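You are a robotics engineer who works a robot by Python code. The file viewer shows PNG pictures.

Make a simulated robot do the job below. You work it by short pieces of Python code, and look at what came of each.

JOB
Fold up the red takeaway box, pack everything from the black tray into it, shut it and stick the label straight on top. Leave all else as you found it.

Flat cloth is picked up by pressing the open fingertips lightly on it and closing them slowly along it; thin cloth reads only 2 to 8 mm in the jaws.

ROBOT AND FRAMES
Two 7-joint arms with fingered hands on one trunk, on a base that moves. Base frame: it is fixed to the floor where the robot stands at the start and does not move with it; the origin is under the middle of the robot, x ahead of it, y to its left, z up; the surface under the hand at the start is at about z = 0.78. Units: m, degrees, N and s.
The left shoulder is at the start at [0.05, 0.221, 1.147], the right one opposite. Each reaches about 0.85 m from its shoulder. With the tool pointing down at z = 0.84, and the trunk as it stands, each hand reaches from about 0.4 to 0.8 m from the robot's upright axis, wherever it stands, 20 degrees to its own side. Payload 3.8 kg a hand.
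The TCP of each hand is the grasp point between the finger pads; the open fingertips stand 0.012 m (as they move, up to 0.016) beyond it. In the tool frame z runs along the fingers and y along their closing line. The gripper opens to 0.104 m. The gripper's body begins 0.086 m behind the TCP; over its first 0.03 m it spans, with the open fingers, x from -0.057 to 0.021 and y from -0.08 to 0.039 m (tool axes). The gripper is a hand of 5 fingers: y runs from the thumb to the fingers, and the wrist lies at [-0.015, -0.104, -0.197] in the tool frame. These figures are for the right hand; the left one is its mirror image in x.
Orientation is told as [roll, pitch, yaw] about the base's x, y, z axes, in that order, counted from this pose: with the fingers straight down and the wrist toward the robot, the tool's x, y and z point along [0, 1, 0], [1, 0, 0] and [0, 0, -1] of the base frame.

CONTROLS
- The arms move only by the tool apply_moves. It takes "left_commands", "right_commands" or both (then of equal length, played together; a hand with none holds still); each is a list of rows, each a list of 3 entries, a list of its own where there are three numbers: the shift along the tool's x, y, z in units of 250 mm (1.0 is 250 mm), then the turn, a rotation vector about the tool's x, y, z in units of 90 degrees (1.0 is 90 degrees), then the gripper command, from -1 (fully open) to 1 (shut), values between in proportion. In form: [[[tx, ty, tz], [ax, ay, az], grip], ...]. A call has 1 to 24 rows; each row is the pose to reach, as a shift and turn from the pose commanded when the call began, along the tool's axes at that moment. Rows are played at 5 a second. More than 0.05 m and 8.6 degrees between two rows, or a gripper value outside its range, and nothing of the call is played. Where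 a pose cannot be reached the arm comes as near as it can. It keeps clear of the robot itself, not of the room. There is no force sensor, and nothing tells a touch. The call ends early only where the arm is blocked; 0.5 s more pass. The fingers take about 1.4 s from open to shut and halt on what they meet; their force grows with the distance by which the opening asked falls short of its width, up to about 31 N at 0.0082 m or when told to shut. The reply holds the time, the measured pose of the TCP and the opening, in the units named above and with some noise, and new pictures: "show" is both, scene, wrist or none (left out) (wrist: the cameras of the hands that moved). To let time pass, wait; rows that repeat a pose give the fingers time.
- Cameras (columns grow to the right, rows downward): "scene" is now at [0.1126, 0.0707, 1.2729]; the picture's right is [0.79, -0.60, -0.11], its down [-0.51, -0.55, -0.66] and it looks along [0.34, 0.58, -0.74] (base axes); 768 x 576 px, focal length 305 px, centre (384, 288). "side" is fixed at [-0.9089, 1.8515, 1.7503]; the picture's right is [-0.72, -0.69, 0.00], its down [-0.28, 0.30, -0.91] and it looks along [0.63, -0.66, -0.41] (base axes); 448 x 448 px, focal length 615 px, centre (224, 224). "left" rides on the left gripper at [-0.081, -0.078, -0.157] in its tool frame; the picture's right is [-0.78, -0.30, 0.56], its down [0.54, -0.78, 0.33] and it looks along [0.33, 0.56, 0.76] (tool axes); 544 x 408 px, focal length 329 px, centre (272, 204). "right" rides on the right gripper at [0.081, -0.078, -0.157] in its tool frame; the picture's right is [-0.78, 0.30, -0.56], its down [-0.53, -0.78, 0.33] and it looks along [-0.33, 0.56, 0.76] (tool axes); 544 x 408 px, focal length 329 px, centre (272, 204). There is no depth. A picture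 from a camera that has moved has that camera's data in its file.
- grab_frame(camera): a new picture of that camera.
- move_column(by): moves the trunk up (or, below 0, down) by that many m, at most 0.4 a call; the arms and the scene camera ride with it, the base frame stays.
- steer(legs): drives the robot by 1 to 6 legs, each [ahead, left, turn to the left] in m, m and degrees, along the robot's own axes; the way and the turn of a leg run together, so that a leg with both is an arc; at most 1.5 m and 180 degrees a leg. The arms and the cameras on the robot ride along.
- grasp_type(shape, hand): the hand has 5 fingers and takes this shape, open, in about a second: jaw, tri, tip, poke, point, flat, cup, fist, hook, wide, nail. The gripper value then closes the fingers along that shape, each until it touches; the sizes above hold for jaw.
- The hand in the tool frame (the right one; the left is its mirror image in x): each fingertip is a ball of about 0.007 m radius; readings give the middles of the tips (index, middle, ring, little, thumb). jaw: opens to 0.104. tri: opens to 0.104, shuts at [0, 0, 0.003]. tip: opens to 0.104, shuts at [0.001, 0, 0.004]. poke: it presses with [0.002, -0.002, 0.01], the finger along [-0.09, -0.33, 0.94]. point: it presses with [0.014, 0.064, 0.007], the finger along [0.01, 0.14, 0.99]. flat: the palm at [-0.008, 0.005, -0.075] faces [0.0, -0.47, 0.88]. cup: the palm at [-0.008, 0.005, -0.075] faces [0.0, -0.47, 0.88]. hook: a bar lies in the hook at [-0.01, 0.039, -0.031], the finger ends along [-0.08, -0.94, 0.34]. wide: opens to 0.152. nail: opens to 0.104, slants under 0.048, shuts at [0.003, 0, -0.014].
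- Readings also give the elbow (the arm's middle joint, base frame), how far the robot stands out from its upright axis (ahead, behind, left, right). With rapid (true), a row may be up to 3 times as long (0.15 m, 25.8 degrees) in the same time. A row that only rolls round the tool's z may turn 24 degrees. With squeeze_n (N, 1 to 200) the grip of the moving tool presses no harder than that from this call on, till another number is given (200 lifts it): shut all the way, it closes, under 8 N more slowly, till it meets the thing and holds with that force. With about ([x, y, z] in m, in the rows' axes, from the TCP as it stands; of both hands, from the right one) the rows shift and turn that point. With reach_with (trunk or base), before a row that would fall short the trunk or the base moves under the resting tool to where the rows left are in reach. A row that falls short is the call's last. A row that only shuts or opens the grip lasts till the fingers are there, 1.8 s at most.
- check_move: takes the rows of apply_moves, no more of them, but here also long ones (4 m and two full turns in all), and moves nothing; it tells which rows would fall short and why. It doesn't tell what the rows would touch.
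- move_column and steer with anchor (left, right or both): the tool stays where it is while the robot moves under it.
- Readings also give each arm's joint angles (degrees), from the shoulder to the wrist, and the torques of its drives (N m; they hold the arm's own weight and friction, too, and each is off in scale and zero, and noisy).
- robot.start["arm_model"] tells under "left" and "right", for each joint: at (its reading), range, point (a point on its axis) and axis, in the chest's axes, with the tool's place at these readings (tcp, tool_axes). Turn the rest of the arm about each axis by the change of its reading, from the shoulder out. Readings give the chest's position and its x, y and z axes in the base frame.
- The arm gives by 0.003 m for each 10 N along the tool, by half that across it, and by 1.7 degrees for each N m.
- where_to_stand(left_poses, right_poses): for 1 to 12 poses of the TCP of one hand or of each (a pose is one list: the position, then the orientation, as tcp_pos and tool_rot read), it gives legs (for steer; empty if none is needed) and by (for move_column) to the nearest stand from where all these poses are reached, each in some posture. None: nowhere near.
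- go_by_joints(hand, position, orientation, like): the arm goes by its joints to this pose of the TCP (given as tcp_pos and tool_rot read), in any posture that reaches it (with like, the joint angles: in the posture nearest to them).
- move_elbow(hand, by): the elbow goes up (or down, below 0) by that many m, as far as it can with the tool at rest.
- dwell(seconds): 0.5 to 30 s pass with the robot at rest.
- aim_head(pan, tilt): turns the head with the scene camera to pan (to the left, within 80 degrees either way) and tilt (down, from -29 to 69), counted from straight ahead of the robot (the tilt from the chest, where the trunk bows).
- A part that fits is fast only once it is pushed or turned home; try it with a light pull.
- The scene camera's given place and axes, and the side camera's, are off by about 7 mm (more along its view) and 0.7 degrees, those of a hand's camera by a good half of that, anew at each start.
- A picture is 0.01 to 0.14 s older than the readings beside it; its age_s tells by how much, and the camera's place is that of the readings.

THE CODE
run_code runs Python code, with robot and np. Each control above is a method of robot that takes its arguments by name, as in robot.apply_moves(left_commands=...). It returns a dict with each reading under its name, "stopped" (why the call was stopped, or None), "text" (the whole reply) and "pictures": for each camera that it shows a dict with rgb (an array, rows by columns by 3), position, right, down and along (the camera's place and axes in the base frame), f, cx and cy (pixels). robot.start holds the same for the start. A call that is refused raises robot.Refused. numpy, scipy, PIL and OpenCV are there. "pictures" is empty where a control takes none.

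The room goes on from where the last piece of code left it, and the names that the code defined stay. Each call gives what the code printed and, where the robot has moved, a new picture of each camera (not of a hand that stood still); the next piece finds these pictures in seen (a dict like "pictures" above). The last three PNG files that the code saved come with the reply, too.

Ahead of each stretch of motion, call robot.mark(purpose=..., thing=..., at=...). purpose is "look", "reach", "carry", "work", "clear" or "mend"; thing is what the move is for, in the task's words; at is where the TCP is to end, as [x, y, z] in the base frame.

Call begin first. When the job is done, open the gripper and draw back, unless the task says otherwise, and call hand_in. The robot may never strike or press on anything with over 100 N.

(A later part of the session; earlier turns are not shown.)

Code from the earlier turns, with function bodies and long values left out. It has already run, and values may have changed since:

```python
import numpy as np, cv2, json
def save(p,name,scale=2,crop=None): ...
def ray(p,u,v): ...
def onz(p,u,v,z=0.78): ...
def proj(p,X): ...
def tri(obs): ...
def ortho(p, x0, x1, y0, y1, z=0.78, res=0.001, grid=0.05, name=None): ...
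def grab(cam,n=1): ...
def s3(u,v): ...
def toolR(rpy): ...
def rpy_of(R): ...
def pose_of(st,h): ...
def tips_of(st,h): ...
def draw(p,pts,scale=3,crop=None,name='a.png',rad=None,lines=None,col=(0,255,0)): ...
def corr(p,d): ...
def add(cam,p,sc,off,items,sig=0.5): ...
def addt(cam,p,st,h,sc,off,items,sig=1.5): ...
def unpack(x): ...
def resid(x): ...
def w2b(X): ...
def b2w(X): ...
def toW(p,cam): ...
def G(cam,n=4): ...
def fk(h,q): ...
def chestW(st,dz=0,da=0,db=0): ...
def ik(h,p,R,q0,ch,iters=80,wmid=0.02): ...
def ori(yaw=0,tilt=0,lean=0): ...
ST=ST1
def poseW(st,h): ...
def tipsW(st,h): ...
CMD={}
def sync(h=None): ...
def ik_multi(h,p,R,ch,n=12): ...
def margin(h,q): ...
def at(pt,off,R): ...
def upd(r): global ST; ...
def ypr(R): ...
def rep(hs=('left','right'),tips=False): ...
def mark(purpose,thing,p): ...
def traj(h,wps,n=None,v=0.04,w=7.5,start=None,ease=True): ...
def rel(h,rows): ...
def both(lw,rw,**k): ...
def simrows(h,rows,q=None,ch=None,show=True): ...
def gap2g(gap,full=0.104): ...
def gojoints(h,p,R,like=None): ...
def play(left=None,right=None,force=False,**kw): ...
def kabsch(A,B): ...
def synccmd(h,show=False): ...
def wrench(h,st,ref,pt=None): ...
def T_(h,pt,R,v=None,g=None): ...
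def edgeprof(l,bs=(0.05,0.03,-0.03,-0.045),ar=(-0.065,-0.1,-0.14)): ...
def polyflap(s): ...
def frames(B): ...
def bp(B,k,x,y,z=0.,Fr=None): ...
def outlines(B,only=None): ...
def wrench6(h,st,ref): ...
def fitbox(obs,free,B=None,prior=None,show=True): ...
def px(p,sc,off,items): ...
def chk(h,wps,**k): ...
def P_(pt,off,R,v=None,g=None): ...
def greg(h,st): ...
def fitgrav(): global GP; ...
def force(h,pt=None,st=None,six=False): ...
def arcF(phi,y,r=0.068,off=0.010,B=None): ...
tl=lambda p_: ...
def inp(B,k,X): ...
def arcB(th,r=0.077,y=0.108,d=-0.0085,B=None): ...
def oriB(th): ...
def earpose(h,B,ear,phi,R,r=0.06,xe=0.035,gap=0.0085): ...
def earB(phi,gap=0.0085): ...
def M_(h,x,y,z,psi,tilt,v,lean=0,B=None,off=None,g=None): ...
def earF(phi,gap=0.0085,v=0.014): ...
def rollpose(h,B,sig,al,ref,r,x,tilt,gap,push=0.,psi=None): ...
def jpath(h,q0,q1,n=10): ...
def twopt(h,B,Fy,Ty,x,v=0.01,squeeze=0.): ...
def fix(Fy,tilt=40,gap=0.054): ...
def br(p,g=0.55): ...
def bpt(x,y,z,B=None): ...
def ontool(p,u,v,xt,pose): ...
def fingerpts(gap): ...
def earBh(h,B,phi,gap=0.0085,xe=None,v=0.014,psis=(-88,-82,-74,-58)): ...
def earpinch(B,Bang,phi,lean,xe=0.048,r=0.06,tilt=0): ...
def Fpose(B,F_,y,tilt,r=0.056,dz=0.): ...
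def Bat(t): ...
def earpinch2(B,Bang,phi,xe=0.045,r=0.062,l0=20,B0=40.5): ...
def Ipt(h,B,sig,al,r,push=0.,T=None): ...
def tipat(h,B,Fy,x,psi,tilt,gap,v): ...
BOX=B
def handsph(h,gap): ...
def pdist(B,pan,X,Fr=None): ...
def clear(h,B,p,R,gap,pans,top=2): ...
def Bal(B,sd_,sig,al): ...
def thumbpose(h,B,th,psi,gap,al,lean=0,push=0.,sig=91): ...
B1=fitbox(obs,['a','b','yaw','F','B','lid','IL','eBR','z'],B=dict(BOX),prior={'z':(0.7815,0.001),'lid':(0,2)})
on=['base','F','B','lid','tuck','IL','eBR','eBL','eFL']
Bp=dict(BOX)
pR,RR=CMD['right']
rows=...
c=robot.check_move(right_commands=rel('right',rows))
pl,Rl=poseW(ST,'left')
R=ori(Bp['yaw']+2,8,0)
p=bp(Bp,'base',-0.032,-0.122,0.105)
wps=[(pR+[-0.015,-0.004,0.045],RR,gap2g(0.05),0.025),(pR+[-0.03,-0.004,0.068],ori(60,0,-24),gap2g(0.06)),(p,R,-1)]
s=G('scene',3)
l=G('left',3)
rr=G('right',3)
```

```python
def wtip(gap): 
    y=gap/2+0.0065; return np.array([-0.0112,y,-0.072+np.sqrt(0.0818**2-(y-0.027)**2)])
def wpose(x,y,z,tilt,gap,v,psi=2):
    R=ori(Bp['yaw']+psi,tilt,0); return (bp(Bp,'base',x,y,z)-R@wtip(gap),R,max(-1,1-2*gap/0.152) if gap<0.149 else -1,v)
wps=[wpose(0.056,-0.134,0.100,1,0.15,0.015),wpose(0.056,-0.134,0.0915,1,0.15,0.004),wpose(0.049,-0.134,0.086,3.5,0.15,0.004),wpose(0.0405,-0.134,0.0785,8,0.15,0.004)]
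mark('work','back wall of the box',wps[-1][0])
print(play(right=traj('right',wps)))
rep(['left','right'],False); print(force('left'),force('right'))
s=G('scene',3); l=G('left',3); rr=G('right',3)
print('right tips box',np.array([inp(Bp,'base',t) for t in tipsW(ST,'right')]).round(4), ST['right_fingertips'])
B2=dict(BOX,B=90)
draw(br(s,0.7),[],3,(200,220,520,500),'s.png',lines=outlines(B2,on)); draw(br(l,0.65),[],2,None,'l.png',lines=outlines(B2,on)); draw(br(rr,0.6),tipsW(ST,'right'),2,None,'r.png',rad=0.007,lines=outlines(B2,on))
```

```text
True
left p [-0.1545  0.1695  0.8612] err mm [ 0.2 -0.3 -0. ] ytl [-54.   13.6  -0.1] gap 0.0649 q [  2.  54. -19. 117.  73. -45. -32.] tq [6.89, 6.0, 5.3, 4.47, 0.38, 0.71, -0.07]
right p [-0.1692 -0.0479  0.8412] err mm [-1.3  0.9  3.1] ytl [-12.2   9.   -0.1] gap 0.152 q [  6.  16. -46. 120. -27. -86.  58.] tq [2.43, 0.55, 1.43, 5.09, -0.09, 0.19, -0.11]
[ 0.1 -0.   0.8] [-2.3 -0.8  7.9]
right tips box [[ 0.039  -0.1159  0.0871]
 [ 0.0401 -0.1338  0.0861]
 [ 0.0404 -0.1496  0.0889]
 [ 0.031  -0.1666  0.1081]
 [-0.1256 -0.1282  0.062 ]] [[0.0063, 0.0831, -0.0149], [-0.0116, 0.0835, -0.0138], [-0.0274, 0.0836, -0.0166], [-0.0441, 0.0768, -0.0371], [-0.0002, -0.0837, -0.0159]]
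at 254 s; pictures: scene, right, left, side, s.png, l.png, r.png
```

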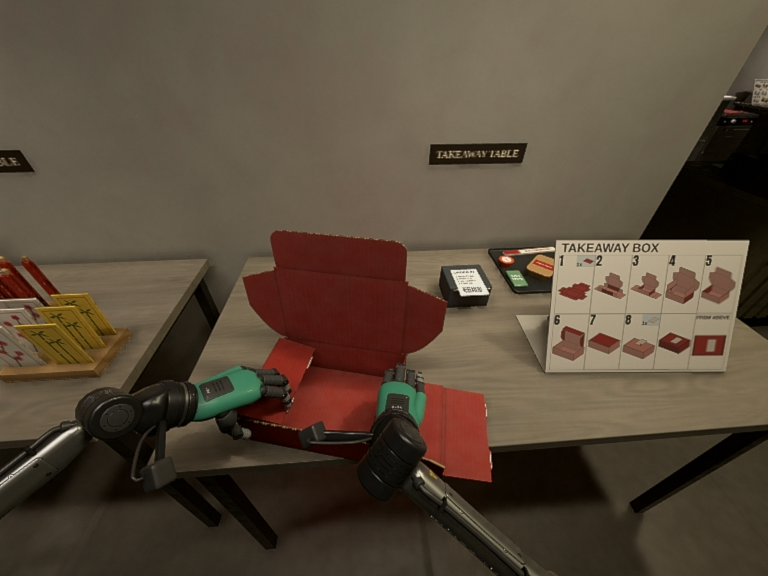

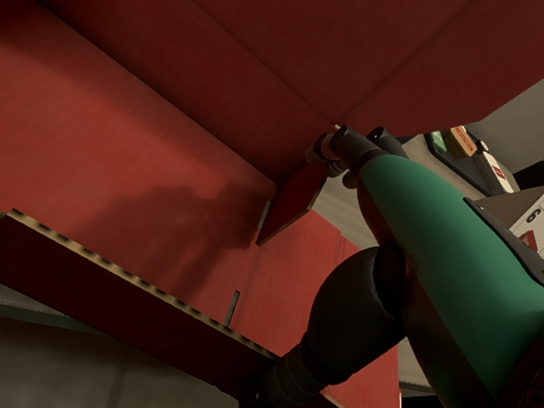

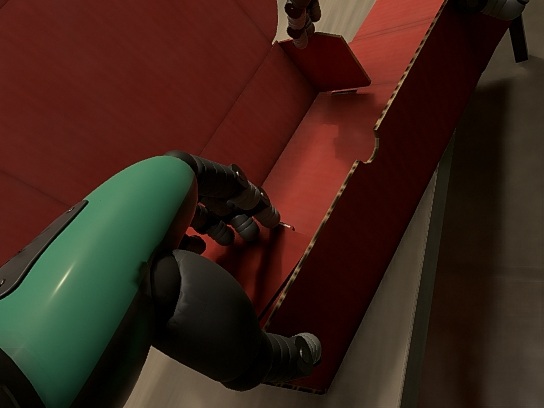

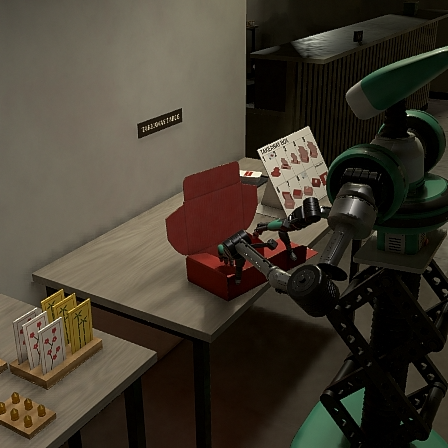

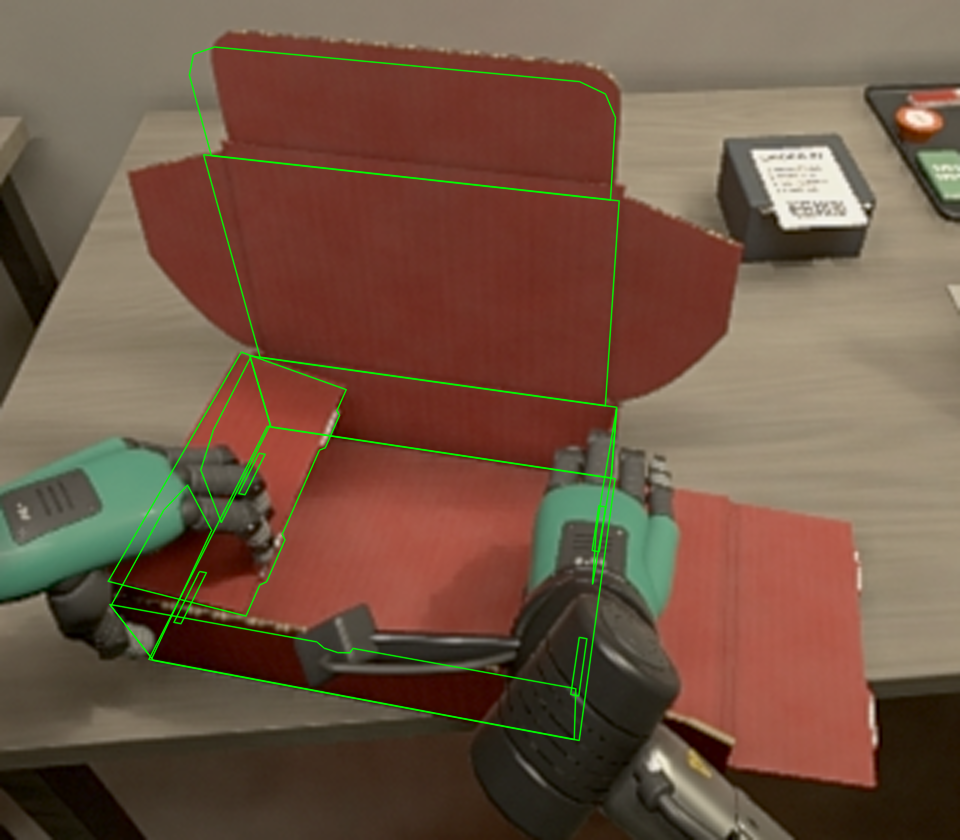

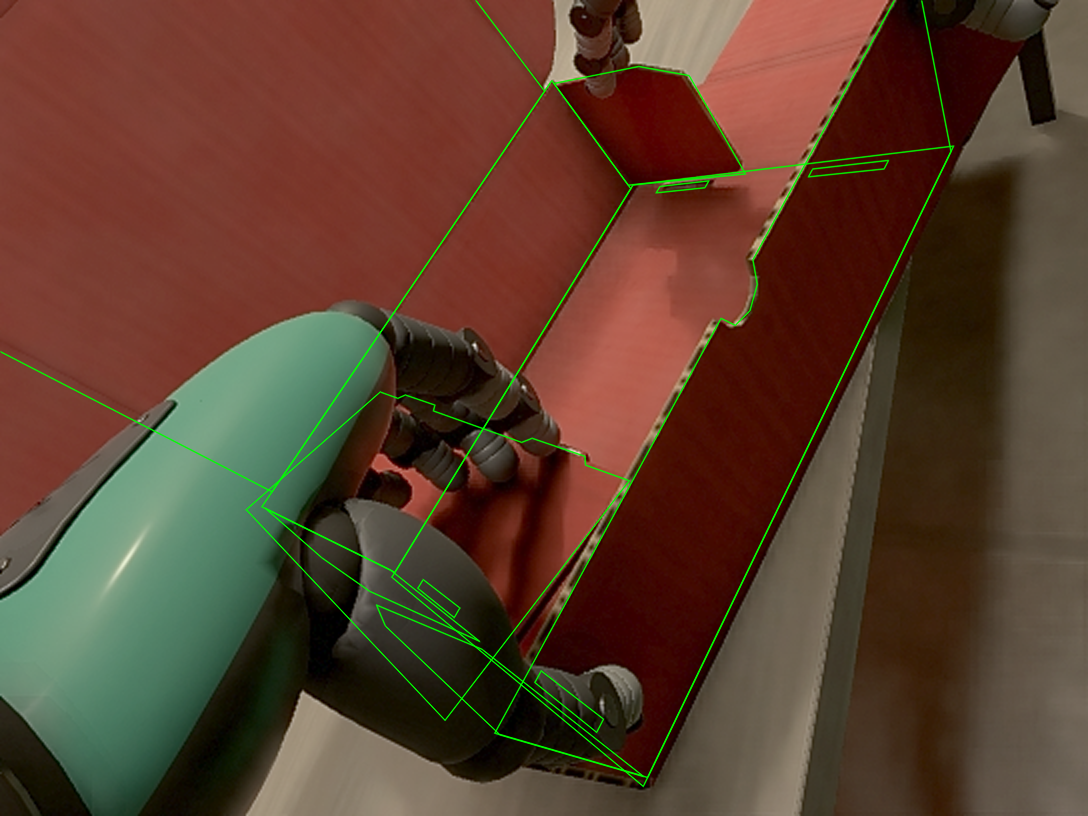

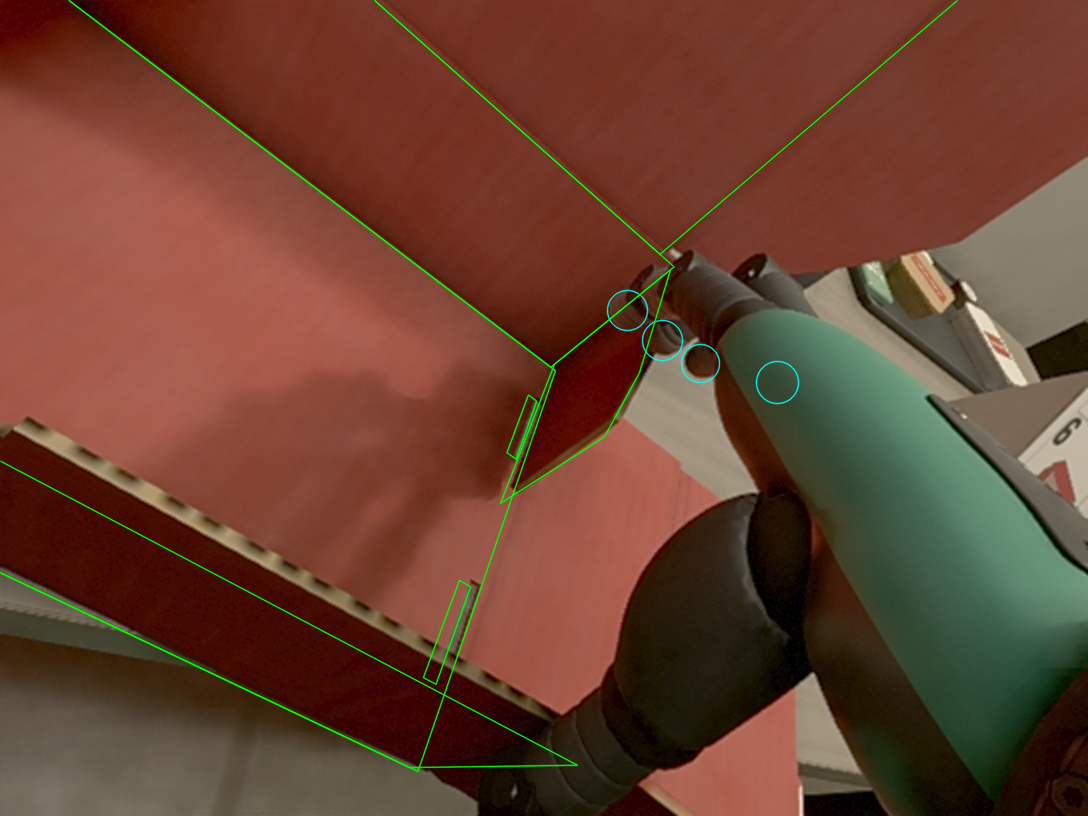

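```python
print('left tips box',np.array([inp(BOX,'base',t) for t in tipsW(ST,'left')]).round(4))
upd(robot.aim_head(pan=-4.9,tilt=35.1)) if False else None
s=G('scene',3); l=G('left',3); rr=G('right',3); sd=G('side',3)
B2=dict(BOX,B=90,F=90)
draw(br(s,0.7),[],6,(225,370,385,480),'s.png',lines=outlines(B2,['F'])); draw(br(l,0.65),[],2,None,'l.png',lines=outlines(B2,['F','base'])); draw(br(rr,0.6),[],2,None,'r.png',lines=outlines(B2,['F','base']))
for k_ in ('left','right'):
    pl,Rl=poseW(ST,k_); pic=l if k_=='left' else rr
    print(k_,pl+Rl@[(-0.081 if k_=='left' else 0.081),-0.078,-0.157],pic['position'])
```

```text
left tips box [[-0.0526  0.059   0.0849]
 [-0.0425  0.072   0.0853]
 [-0.029   0.0834  0.0894]
 [-0.0231  0.0985  0.1013]
 [-0.1094  0.1153  0.0661]]
left [-0.286   0.2133  0.9956] [-0.2831  0.2105  0.994 ]
right [-0.2513  0.0531  0.9839] [-0.2478  0.0548  0.9853]
at 254 s; pictures: s.png, l.png, r.png
```

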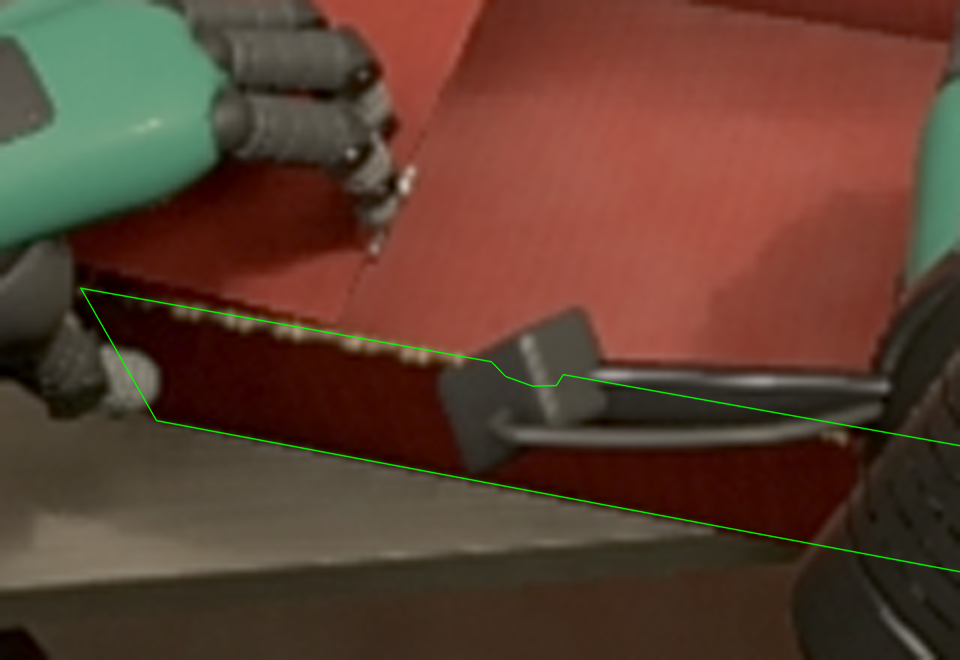

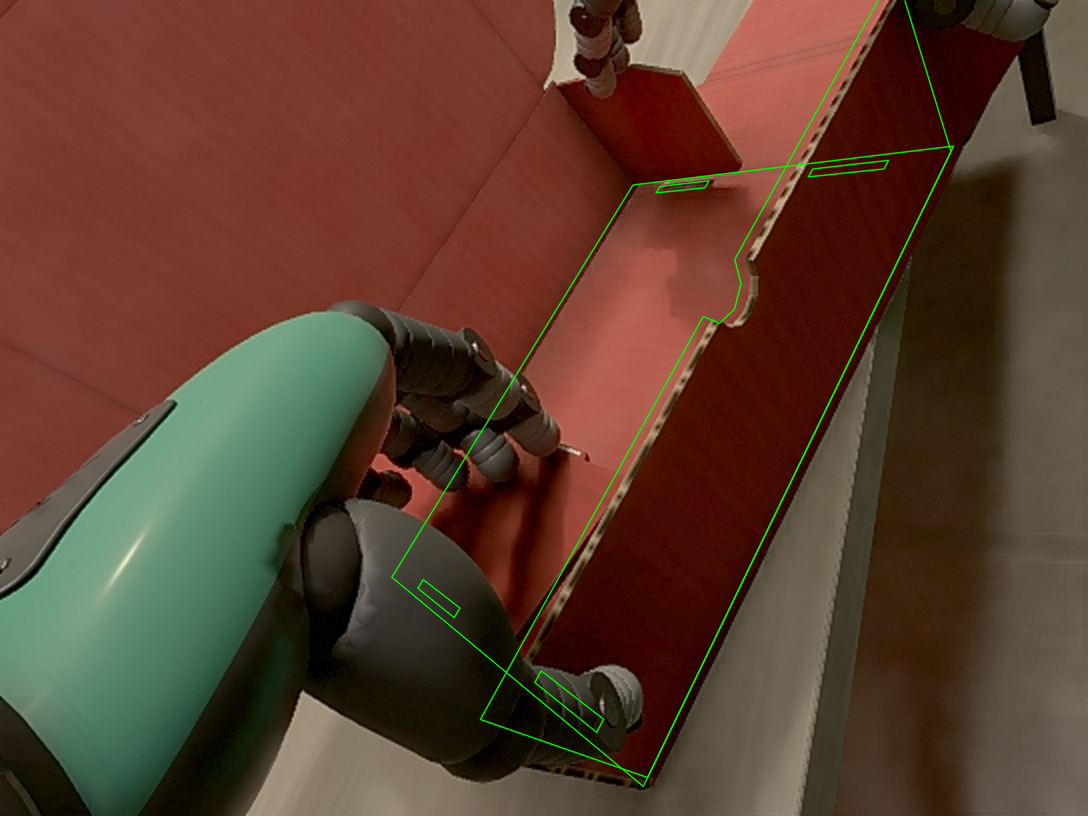

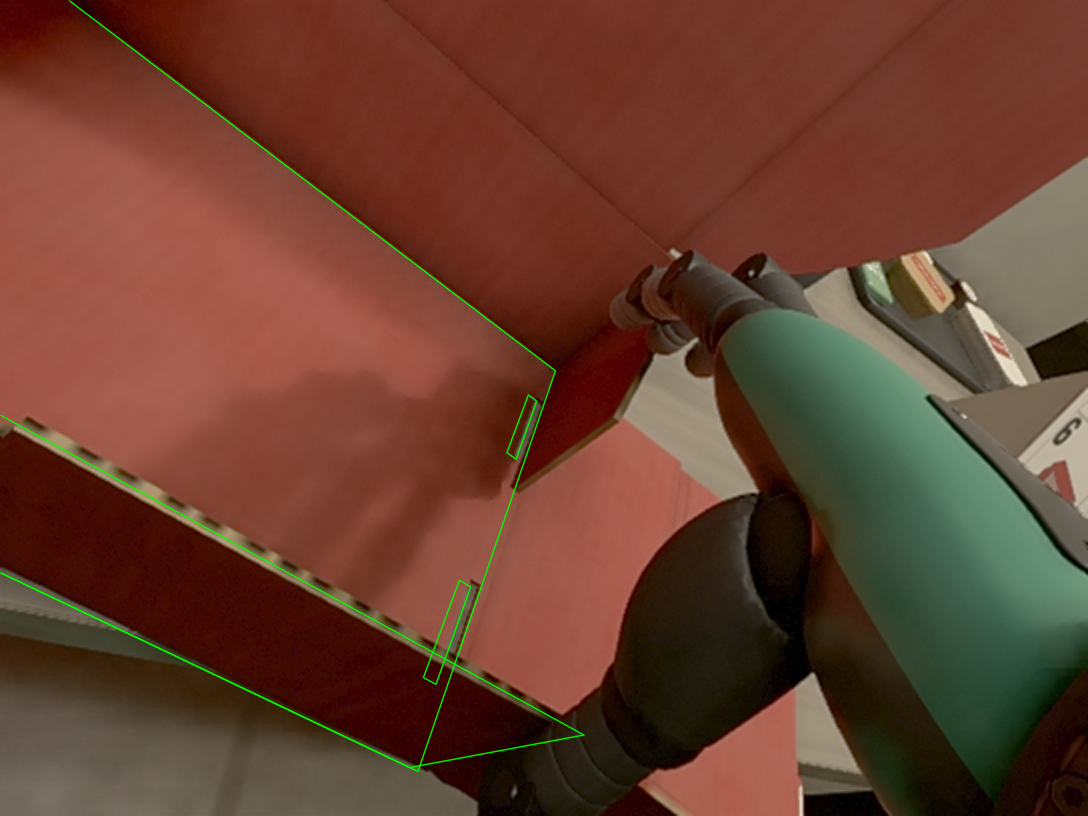

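```python
BOX.update(B=88,F=89,lid=-1); Bp=dict(BOX)
lw=[thumbpose('left',Bp,(-0.114,0.134,0.068),-48,0.078,105,sig=89)+(0.02,),
    thumbpose('left',Bp,(-0.103,0.156,0.068),-56,0.086,105,sig=89)+(0.02,),
    thumbpose('left',Bp,(-0.065,0.158,0.068),-72,0.080,105,sig=89)+(0.025,),
    thumbpose('left',Bp,(-0.014,0.151,0.068),-90,0.066,106,sig=89)+(0.025,)]
rows=traj('left',lw); simrows('left',rows)
print([min(v[0][1] for v in clear('left',Bal(Bp,'L',89,105),r_[0],r_[1],(1-r_[2])/2*0.104,['SL','F','eFL'],1).values()) for r_ in rows])
rw=[wpose(0.040,-0.134,0.0775,8,0.132,0.003)]
rws=traj('right',rw,n=5)
print(len(rows),rws[-1][2])
```

```text
al 105 psi -48 tilt 10 touch m0 x,r [-0.044  0.063] {'SL': [('t0', 14.8)], 'F': [('t0', 11.8)], 'base': [('t0', 62.5)]}
al 105 psi -56 tilt 10 touch m0 x,r [-0.038  0.057] {'SL': [('t0', 11.4)], 'F': [('t0', 15.1)], 'base': [('t0', 62.3)]}
al 105 psi -72 tilt 10 touch m0 x,r [-0.025  0.065] {'SL': [('t0', 9.8)], 'F': [('t0', 27.7)], 'base': [('t0', 61.9)]}
al 106 psi -90 tilt 10 touch m0 x,r [-0.002  0.066] {'SL': [('t0', 2.8)], 'F': [('i1', 64.6)], 'base': [('t0', 60.3)]}
left 8 rows worst [0.    0.003] margin 27 q [ 46.  36. -41.  69.  97. -88. -88.] elbow [-0.36  0.38  1.05]
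[9.8, 9.6, 9.7, 9.4, 9.7, 7.5, 4.4, 2.8]
8 -0.736842105263158
at 254 s; pictures: none, as the robot has not moved
```

```python
mark('reach','left inner wall of the box',lw[-1][0])
rows=traj('left',lw,n=9)
print(play(left=rows,right=rws,squeeze_n=5))
rep(['left','right'],False); print(force('left'),force('right'))
s=G('scene',3); l=G('left',3); rr=G('right',3)
for h in ('left','right'): print(h,'tips box',np.array([inp(Bp,'base',t) for t in tipsW(ST,h)]).round(4))
B2=dict(BOX,B=90,F=90)
draw(br(s,0.7),[],3,(200,220,520,500),'s.png',lines=outlines(B2,on)); draw(br(l,0.65),[],2,None,'l.png',lines=outlines(B2,['F','base','IL','SL'])); draw(br(rr,0.6),[],2,None,'r.png',lines=outlines(B2,on))
```

```text
True
left p [-0.0859  0.1741  0.8605] err mm [-1.1 -0.9  1. ] ytl [-104.1   10.5   -0.1] gap 0.0603 q [ 44.  34. -36.  70.  93. -91. -88.] tq [12.74, 3.56, 4.66, 4.63, 0.85, -0.17, -0.04]
right p [-0.1615 -0.0503  0.8456] err mm [-0.8  0.   0.4] ytl [-12.2   8.7  -0.1] gap 0.1362 q [  7.  16. -45. 120. -26. -87.  57.] tq [4.02, -0.78, 2.09, 6.33, -0.28, 0.29, -0.15]
[ 1.2 -0.8  0.7] [-1.  -0.6  4.3]
left tips box [[-0.0203  0.073   0.0812]
 [-0.0037  0.0711  0.0816]
 [ 0.0124  0.0786  0.0844]
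 [ 0.0284  0.0792  0.0965]
 [-0.0146  0.1465  0.0694]]
right tips box [[ 0.0377 -0.118   0.0812]
 [ 0.0408 -0.134   0.083 ]
 [ 0.0393 -0.1508  0.0816]
 [ 0.0321 -0.1663  0.1012]
 [-0.1037 -0.1275  0.0594]]
at 257 s; pictures: scene, right, left, side, s.png, l.png, r.png
```

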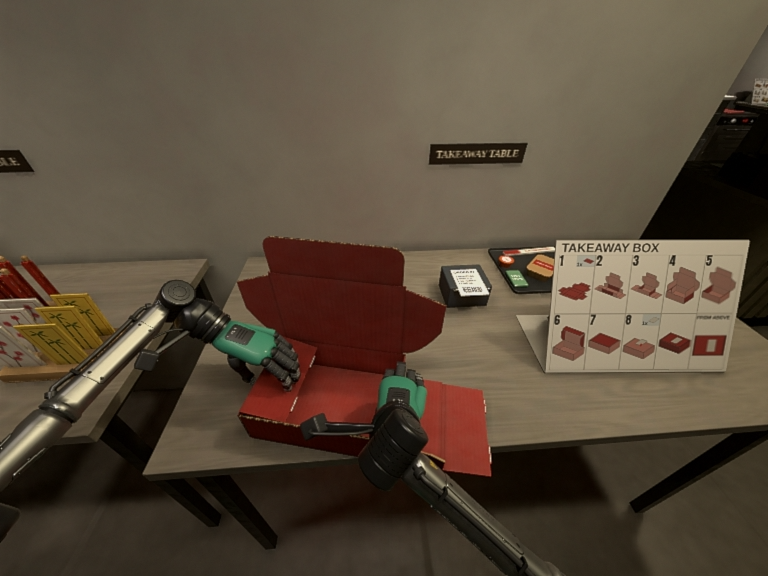

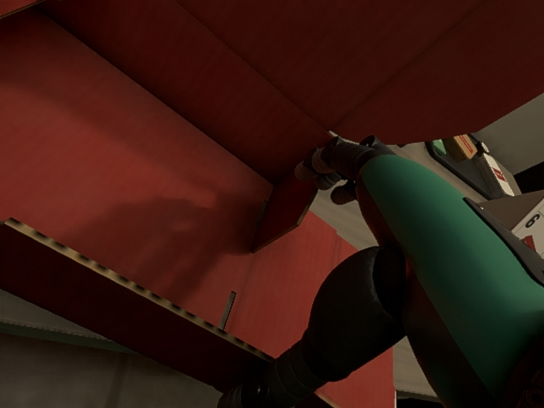

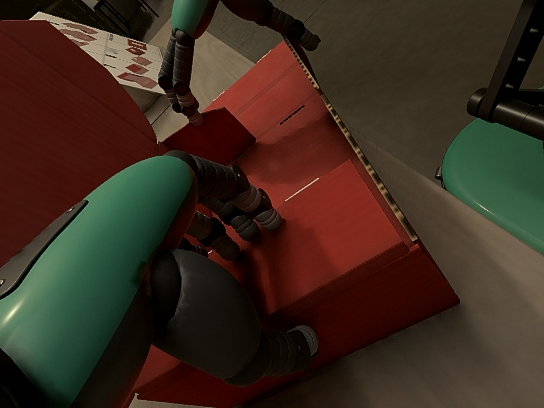

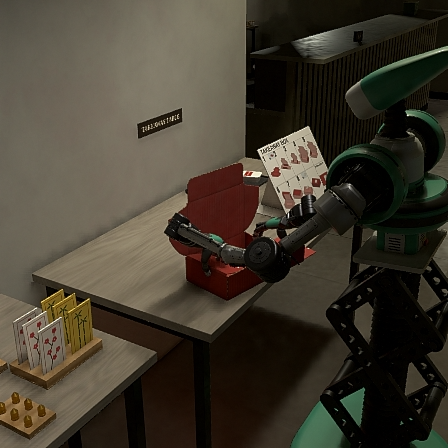

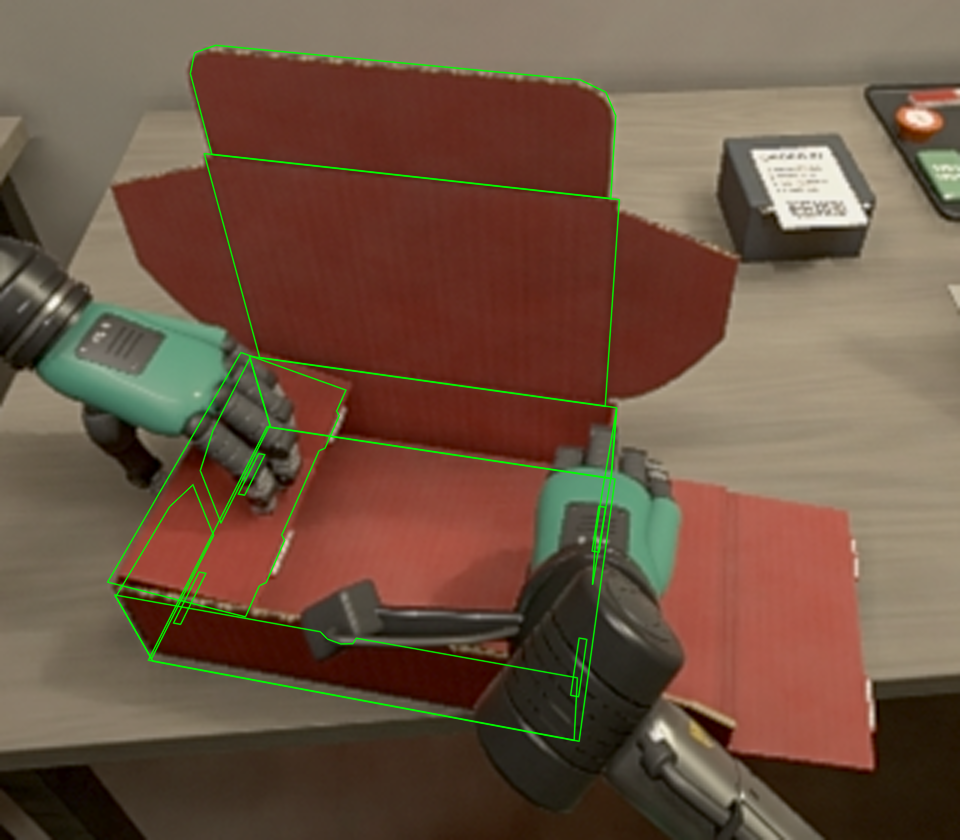

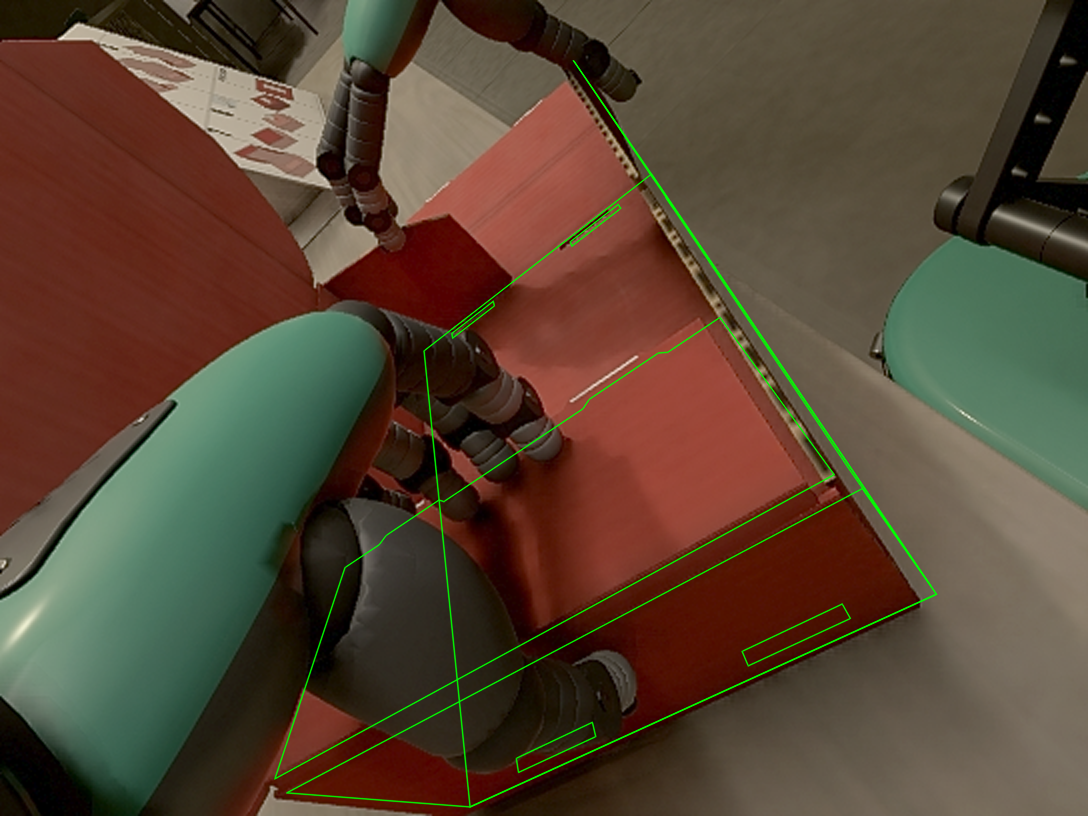

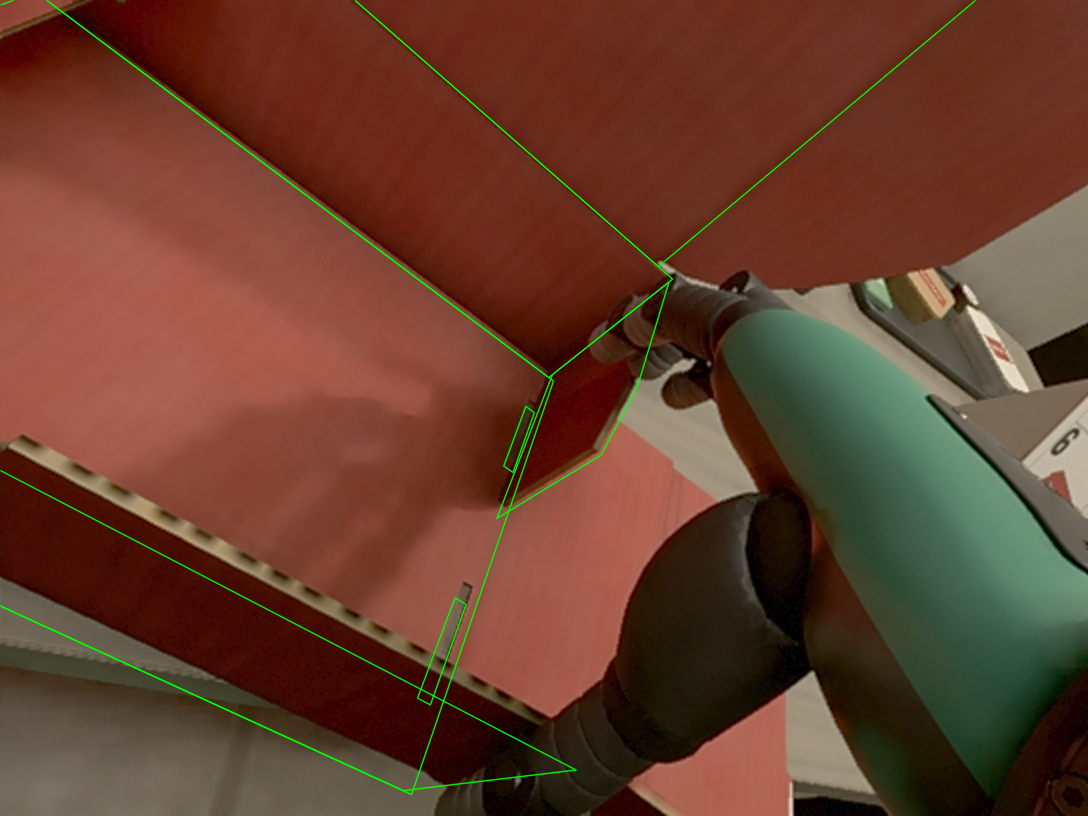

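```python
obs=px(l,2,(0,0),[('base',-0.0939,0.1395,920,605),('IL',-0.0853,0.0807,699,320),('base',-0.031,-0.1314,562,247),('base',-0.067,-0.1314,609,210),('SL',-0.092,0.083,839,497),('SL',0.092,0.083,274,797)])
obs+=px(rr,2,(0,0),[('base',-0.031,-0.1314,467,585),('base',0.0905,-0.134,548,372),('F',-0.082,-0.0105,15,440)])
obs+=px(s,3,(200,220),[('IL',0.0853,0.0807,349,383),('fL',0.1465,0.073,113,187),('fR',0.1465,-0.073,738,259),('IR',-0.0853,-0.0807,873,768),('IR',0.0853,-0.0807,848,513)])
B1=fitbox(obs,['a','b','yaw','F','B','SL','IL','z'],B=dict(BOX,F=90,B=90,lid=0),prior={'z':(0.7815,0.001)})
BOX.update(B1); Bp=dict(BOX,F=90.5,B=90.5)
def pinchI(h,B,al,r,zt,x,v=0.008,sig=90.5,push=0.,sq=0.):
    sd_='L' if h=='left' else 'R'; sy=1 if h=='left' else -1
    B2=Bal(B,sd_,sig,al); X=inp(B,'base',bp(B2,'I'+sd_,0,sy*r,-0.0085+push)); Fy=np.array([sy*X[1],X[2]])
    w=twopt(h,B,Fy,(0.147+zt*np.cos(np.radians(sig)),zt),x,v,sq)
    print(al,Fy.round(3),'tilt',ypr(w[1])[1],'gap %.3f'%((1-w[2])/2*0.104),clear(h,B2,w[0],w[1],(1-w[2])/2*0.104,['I'+sd_,'T'+sd_,'S'+sd_,'base'],2))
    return w
PW=[pinchI('left',Bp,al,r,zt,-0.016) for al,r,zt in[(115,0.064,0.064),(128,0.062,0.055),(140,0.06,0.047),(155,0.058,0.038),(168,0.058,0.031),(180,0.058,0.027)]]
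simrows('left',traj('left',PW));
```

```text
{'a': -0.0936, 'b': 0.0604, 'yaw': -14.0082, 'F': 89.6034, 'B': 90.4163, 'SL': 87.5151, 'IL': 85.3895, 'z': 0.7811} res 2.8 [ 1.9 -2.8 -0.4  0.4  0.3  1.6  0.6  1.5 -1.7  0.8  1.4  0.3  1.   1.1  1.4 -0.3 -1.1 -1.2  0.3 -0.3 -0.4  0.   1.4 -0.3  1.3  0.1  1.2 -0.7 -0.4]
115 [0.073 0.07 ] tilt 4.3 gap 0.059 {'IL': [('m0', -0.5), ('i0', 0.1)], 'TL': [('t1', 6.5), ('t0', 12.3)], 'SL': [('t0', -0.7), ('t1', 6.3)], 'base': [('t0', 56.5), ('m0', 60.3)]}
128 [0.08  0.057] tilt 1.7 gap 0.052 {'IL': [('m0', -0.4), ('i0', 0.1)], 'TL': [('t1', 9.2), ('t2', 13.8)], 'SL': [('t0', -0.8), ('t1', 5.9)], 'base': [('t0', 47.6), ('m0', 47.7)]}
140 [0.088 0.047] tilt 0.2 gap 0.044 {'IL': [('m0', -0.3), ('i0', 0.2)], 'TL': [('t2', 10.7), ('t1', 14.6)], 'SL': [('t0', -1.0), ('t1', 5.7)], 'base': [('m0', 37.9), ('i0', 38.6)]}
155 [0.1   0.037] tilt -0.7 gap 0.032 {'IL': [('m0', -0.1), ('i0', 0.2)], 'TL': [('t2', 11.6), ('t1', 21.1)], 'SL': [('t0', -0.7), ('t1', 5.7)], 'base': [('m0', 28.1), ('i0', 28.8)]}
168 [0.111 0.03 ] tilt -1.5 gap 0.021 {'IL': [('m0', 0.1), ('i0', 0.3)], 'TL': [('t2', 15.2), ('t3', 22.4)], 'SL': [('t0', -0.5), ('t1', 5.7)], 'base': [('m0', 20.8), ('i0', 21.5)]}
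180 [0.122 0.026] tilt -3.0 gap 0.009 {'IL': [('m0', 0.3), ('i0', 0.3)], 'TL': [('t2', 17.7), ('l3', 17.7)], 'SL': [('t0', -0.3), ('t1', 5.5)], 'base': [('m0', 16.4), ('i0', 17.1)]}
left 9 rows worst [0.    0.003] margin 26 q [ 50.  37. -54.  69.  91. -80. -87.] elbow [-0.35  0.38  1.07]
at 257 s; pictures: none, as the robot has not moved
```

```python
mark('work','left inner wall of the box',PW[-1][0])
print(play(left=traj('left',PW[:3]),squeeze_n=25))
def show(B2,hs=('left','right'),onl=None):
    global s,l,rr
    rep(list(hs),False); print(force('left'),force('right'))
    s=G('scene',3); l=G('left',3); rr=G('right',3)
    for h in hs: print(h,'tips box',np.array([inp(B2,'base',t) for t in tipsW(ST,h)]).round(4).tolist())
    L=outlines(B2,onl) if onl else None
    draw(br(s,0.7),[],3,(200,220,520,500),'s.png',lines=L); draw(br(l,0.65),[],2,None,'l.png',lines=L); draw(br(rr,0.6),[],2,None,'r.png',lines=L)
show(Bal(Bp,'L',90.5,140),onl=['IL','SL','F'])
```

```text
True
left p [-0.0827  0.1762  0.8354] err mm [-1.8 -1.2  3.7] ytl [-104.1    0.1    0.2] gap 0.0316 q [ 44.  33. -40.  73.  85. -87. -84.] tq [11.77, 4.71, 4.32, 3.75, -0.02, 0.04, -0.11]
right p [-0.1617 -0.0504  0.846 ] err mm [-1.1 -0.1  0.8] ytl [-12.3   8.7  -0.1] gap 0.1331 q [  7.  16. -45. 120. -26. -87.  57.] tq [3.35, -1.21, 0.9, 6.47, -0.06, 0.24, -0.11]
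[-0.3 -2.6  3.8] [ 0.6 -1.4  3.9]
left tips box [[-0.0233, 0.0942, 0.0508], [-0.0063, 0.09, 0.0512], [0.0088, 0.0933, 0.0545], [0.0255, 0.0913, 0.0664], [-0.0175, 0.1321, 0.0522]]
right tips box [[0.0306, -0.1163, 0.0815], [0.0347, -0.1331, 0.0835], [0.0321, -0.1492, 0.085], [0.0244, -0.1655, 0.1002], [-0.112, -0.1259, 0.0606]]
at 259 s; pictures: scene, right, left, side, s.png, l.png, r.png
```

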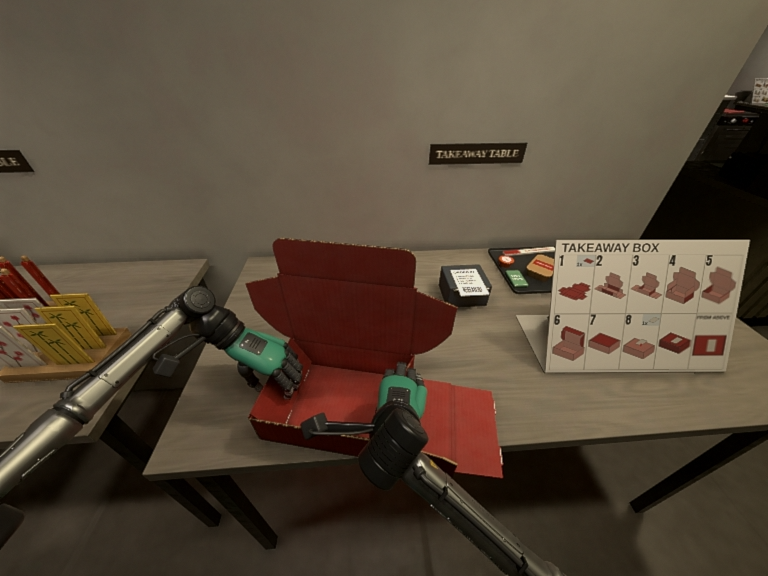

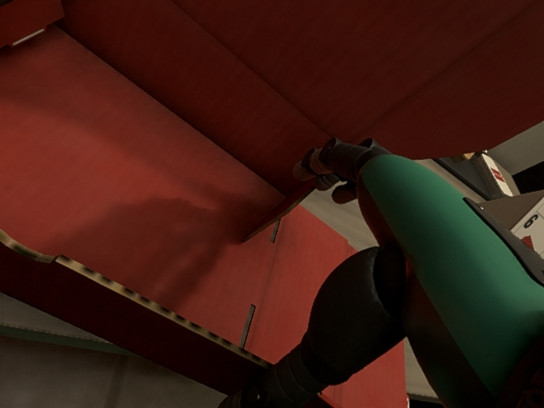

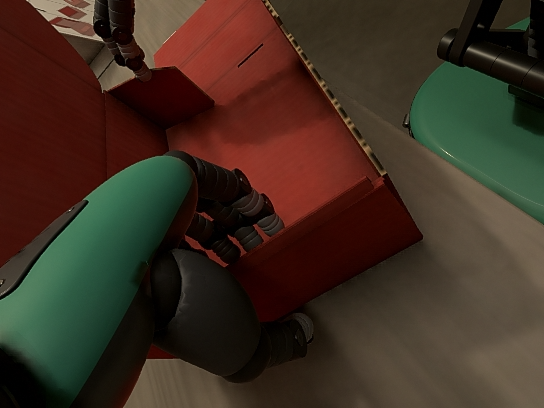

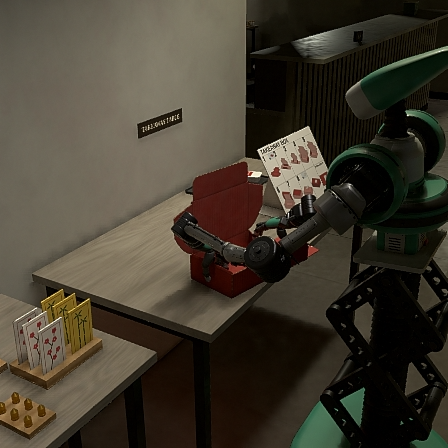

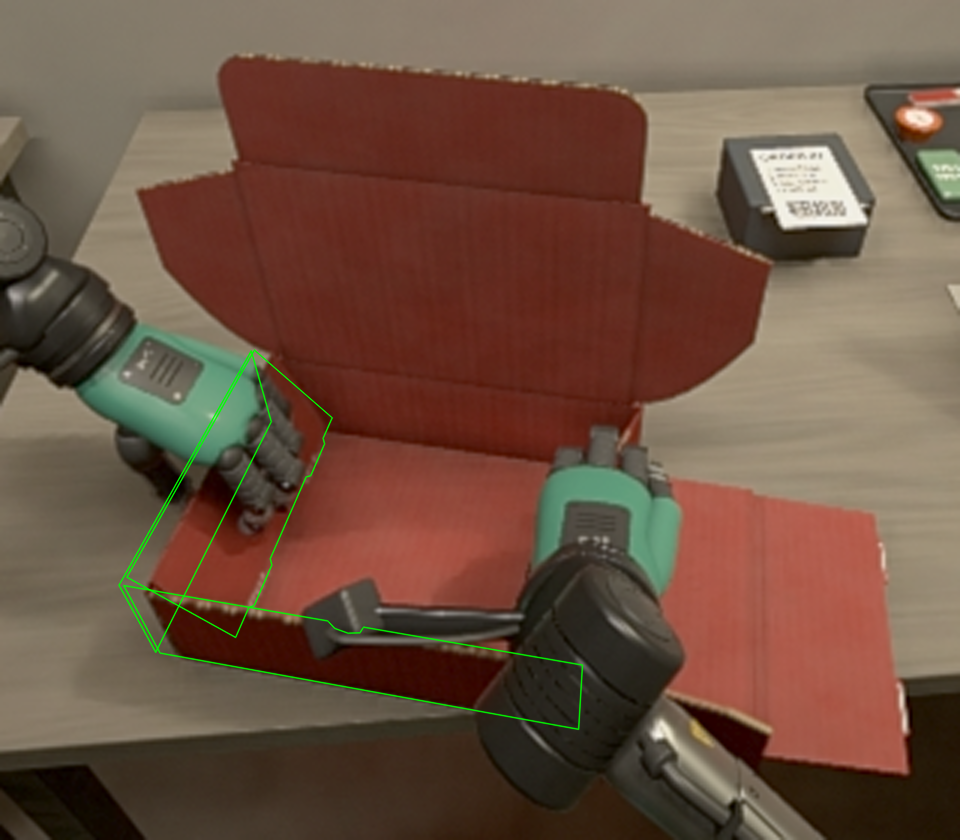

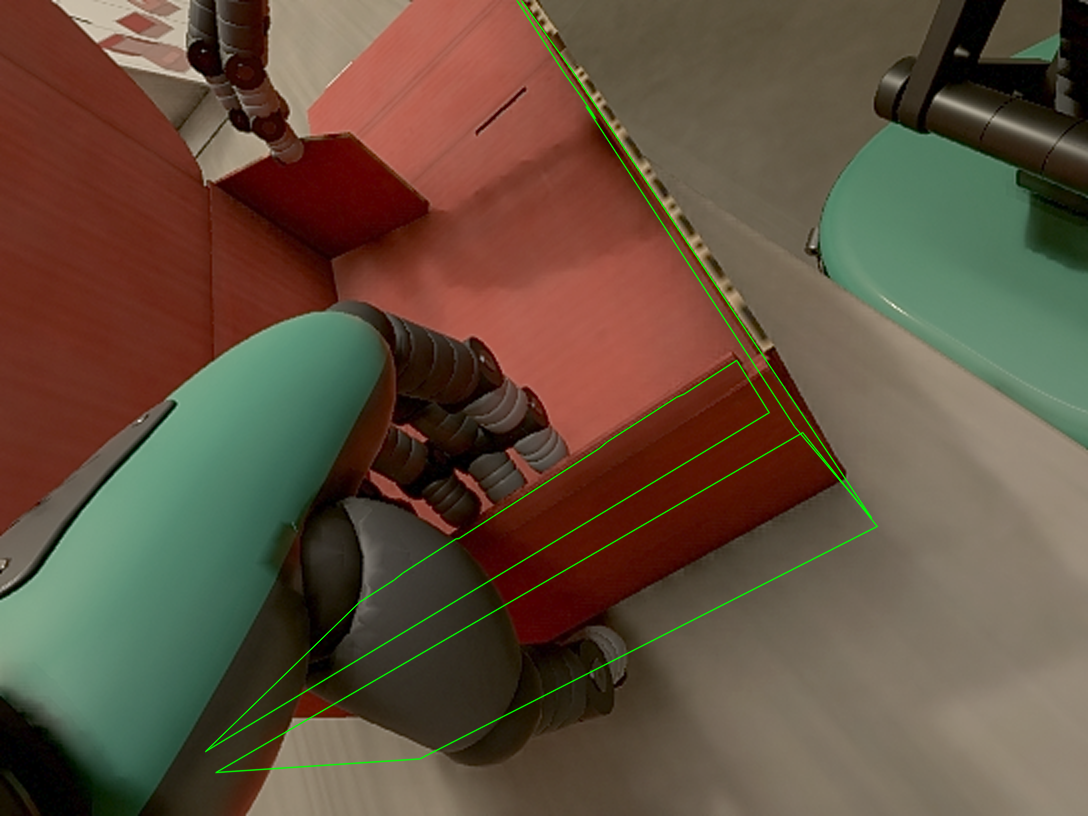

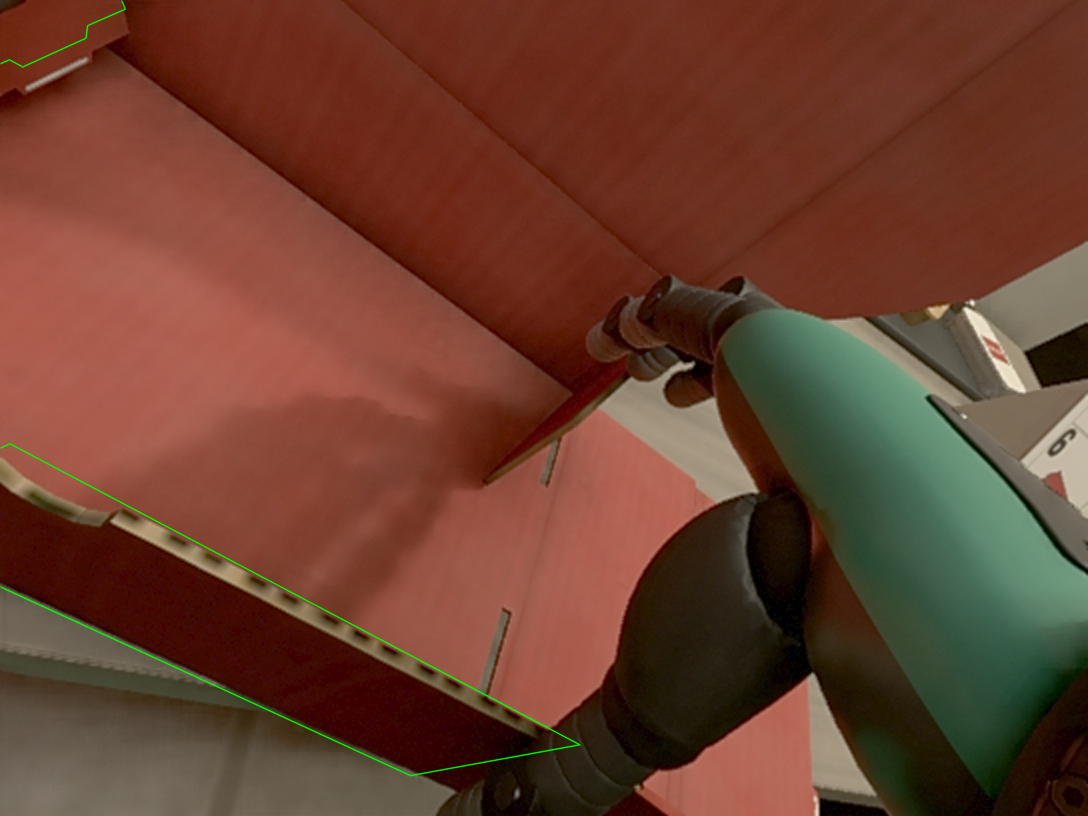

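```python
obs=px(l,2,(0,0),[('base',-0.0935,0.1395,846,474),('base',-0.031,-0.1314,476,133),('base',-0.067,-0.1314,526,89),('F',-0.082,0.135,772,348),('eBR',0.003,-0.087,428,207)])
obs+=px(rr,2,(0,0),[('base',-0.031,-0.1314,507,609),('base',0.0905,-0.134,572,396),('F',-0.082,-0.0105,117,514),('eBR',0.003,-0.087,485,483),('IL',0.0853,0.0807,129,35)])
obs+=px(s,3,(200,220),[('fL',0.1465,0.073,137,190),('fR',0.1465,-0.073,772,263),('IR',-0.0853,-0.0807,908,773),('IR',0.0853,-0.0807,875,516)])
B1=fitbox(obs,['a','b','yaw','F','B','IL','eBR','z'],B=dict(BOX,F=90,B=90,lid=0,SL=91,TL=50,IL=95),prior={'z':(0.7815,0.001)})
BOX.update(B1); Bp=dict(BOX,F=90.5,B=90.5)
print(ST['left_fingertips']); print('tips box',np.array([inp(Bp,'base',t) for t in tipsW(ST,'left')]).round(4).tolist(), inp(Bp,'base',CMD['left'][0]))
```

```text
{'a': -0.0973, 'b': 0.0423, 'yaw': -13.6508, 'F': 87.8054, 'B': 90.3601, 'IL': 103.4774, 'eBR': 110.7487, 'z': 0.7821} res 4.0 [ 0.8 -0.6  0.6  1.9 -0.   1.9 -4.  -1.5  1.4  1.3 -0.1  1.2  1.7 -1.4 -2.7  0.4 -0.3  1.1 -0.4  1.4 -0.1 -0.4  0.3 -1.8  0.7 -1.6  0.6 -1.9  0.6]
[[-0.0058, 0.0209, 0.0036], [0.0112, 0.0251, 0.0032], [0.0263, 0.0217, 0.0], [0.043, 0.0237, -0.0119], [-0.0001, -0.017, 0.0021]]
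tips box [[-0.0234, 0.1128, 0.0497], [-0.0064, 0.1084, 0.0501], [0.0087, 0.1117, 0.0534], [0.0253, 0.1096, 0.0653], [-0.0174, 0.1506, 0.0511]] [-0.016   0.1352  0.0495]
at 259 s; pictures: none, as the robot has not moved
```

```python
R=ori(Bp['yaw']-90,0,0)
wps=[(bp(Bp,'base',-0.016,0.1345,0.040),R,gap2g(0.024),0.004),(bp(Bp,'base',-0.016,0.1345,0.032),R,gap2g(0.012),0.004)]
rows=traj('left',wps); rows+=[(rows[-1][0],R,1)]
print(play(left=rows,squeeze_n=25)); upd(robot.dwell(seconds=0.8))
show(Bal(Bp,'L',90.5,180),onl=None)
print(ST['text'][:300])
```

```text
True
left p [-0.0815  0.1766  0.8174] err mm [-0.5 -0.1  3.3] ytl [-103.6    0.3    0.3] gap 0.0216 q [ 44.  32. -41.  70.  84. -86. -86.] tq [11.86, 3.96, 3.84, 3.41, 0.07, -0.05, -0.1]
right p [-0.1598 -0.0506  0.8474] err mm [ 0.8 -0.2  2.2] ytl [-12.4   9.2  -0.1] gap 0.1328 q [  7.  16. -45. 120. -26. -87.  57.] tq [2.18, -1.47, -0.02, 5.49, 0.61, -0.02, -0.19]
[ 0.3 -2.1  4.1] [ 2.3 -2.4  6.6]
left tips box [[-0.0231, 0.1157, 0.0318], [-0.006, 0.115, 0.0314], [0.0116, 0.1148, 0.0359], [0.0266, 0.1176, 0.0477], [-0.0173, 0.1438, 0.0338]]
right tips box [[0.0309, -0.0978, 0.0825], [0.0323, -0.1138, 0.0819], [0.0321, -0.1307, 0.0859], [0.0244, -0.1462, 0.1026], [-0.1125, -0.1062, 0.0599]]
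time: 262.2
left_tcp_pos: [0.2763, 0.667, 0.8174]
left_tool_rot: [0.3, -0.3, -90.7]
left_finger_gap: 0.0216
left_shape: jaw
left_fingertips: [[-0.0067, 0.0185, 0.0035], [0.0104, 0.0192, 0.004], [0.028, 0.0195, -0.0004], [0.0431, 0.0167, -0.0121], [-0.0009, -0.0096, 0.0014]]
left_joint angles: [43.5,
at 263 s; pictures: scene, left, side, s.png, l.png, r.png
```

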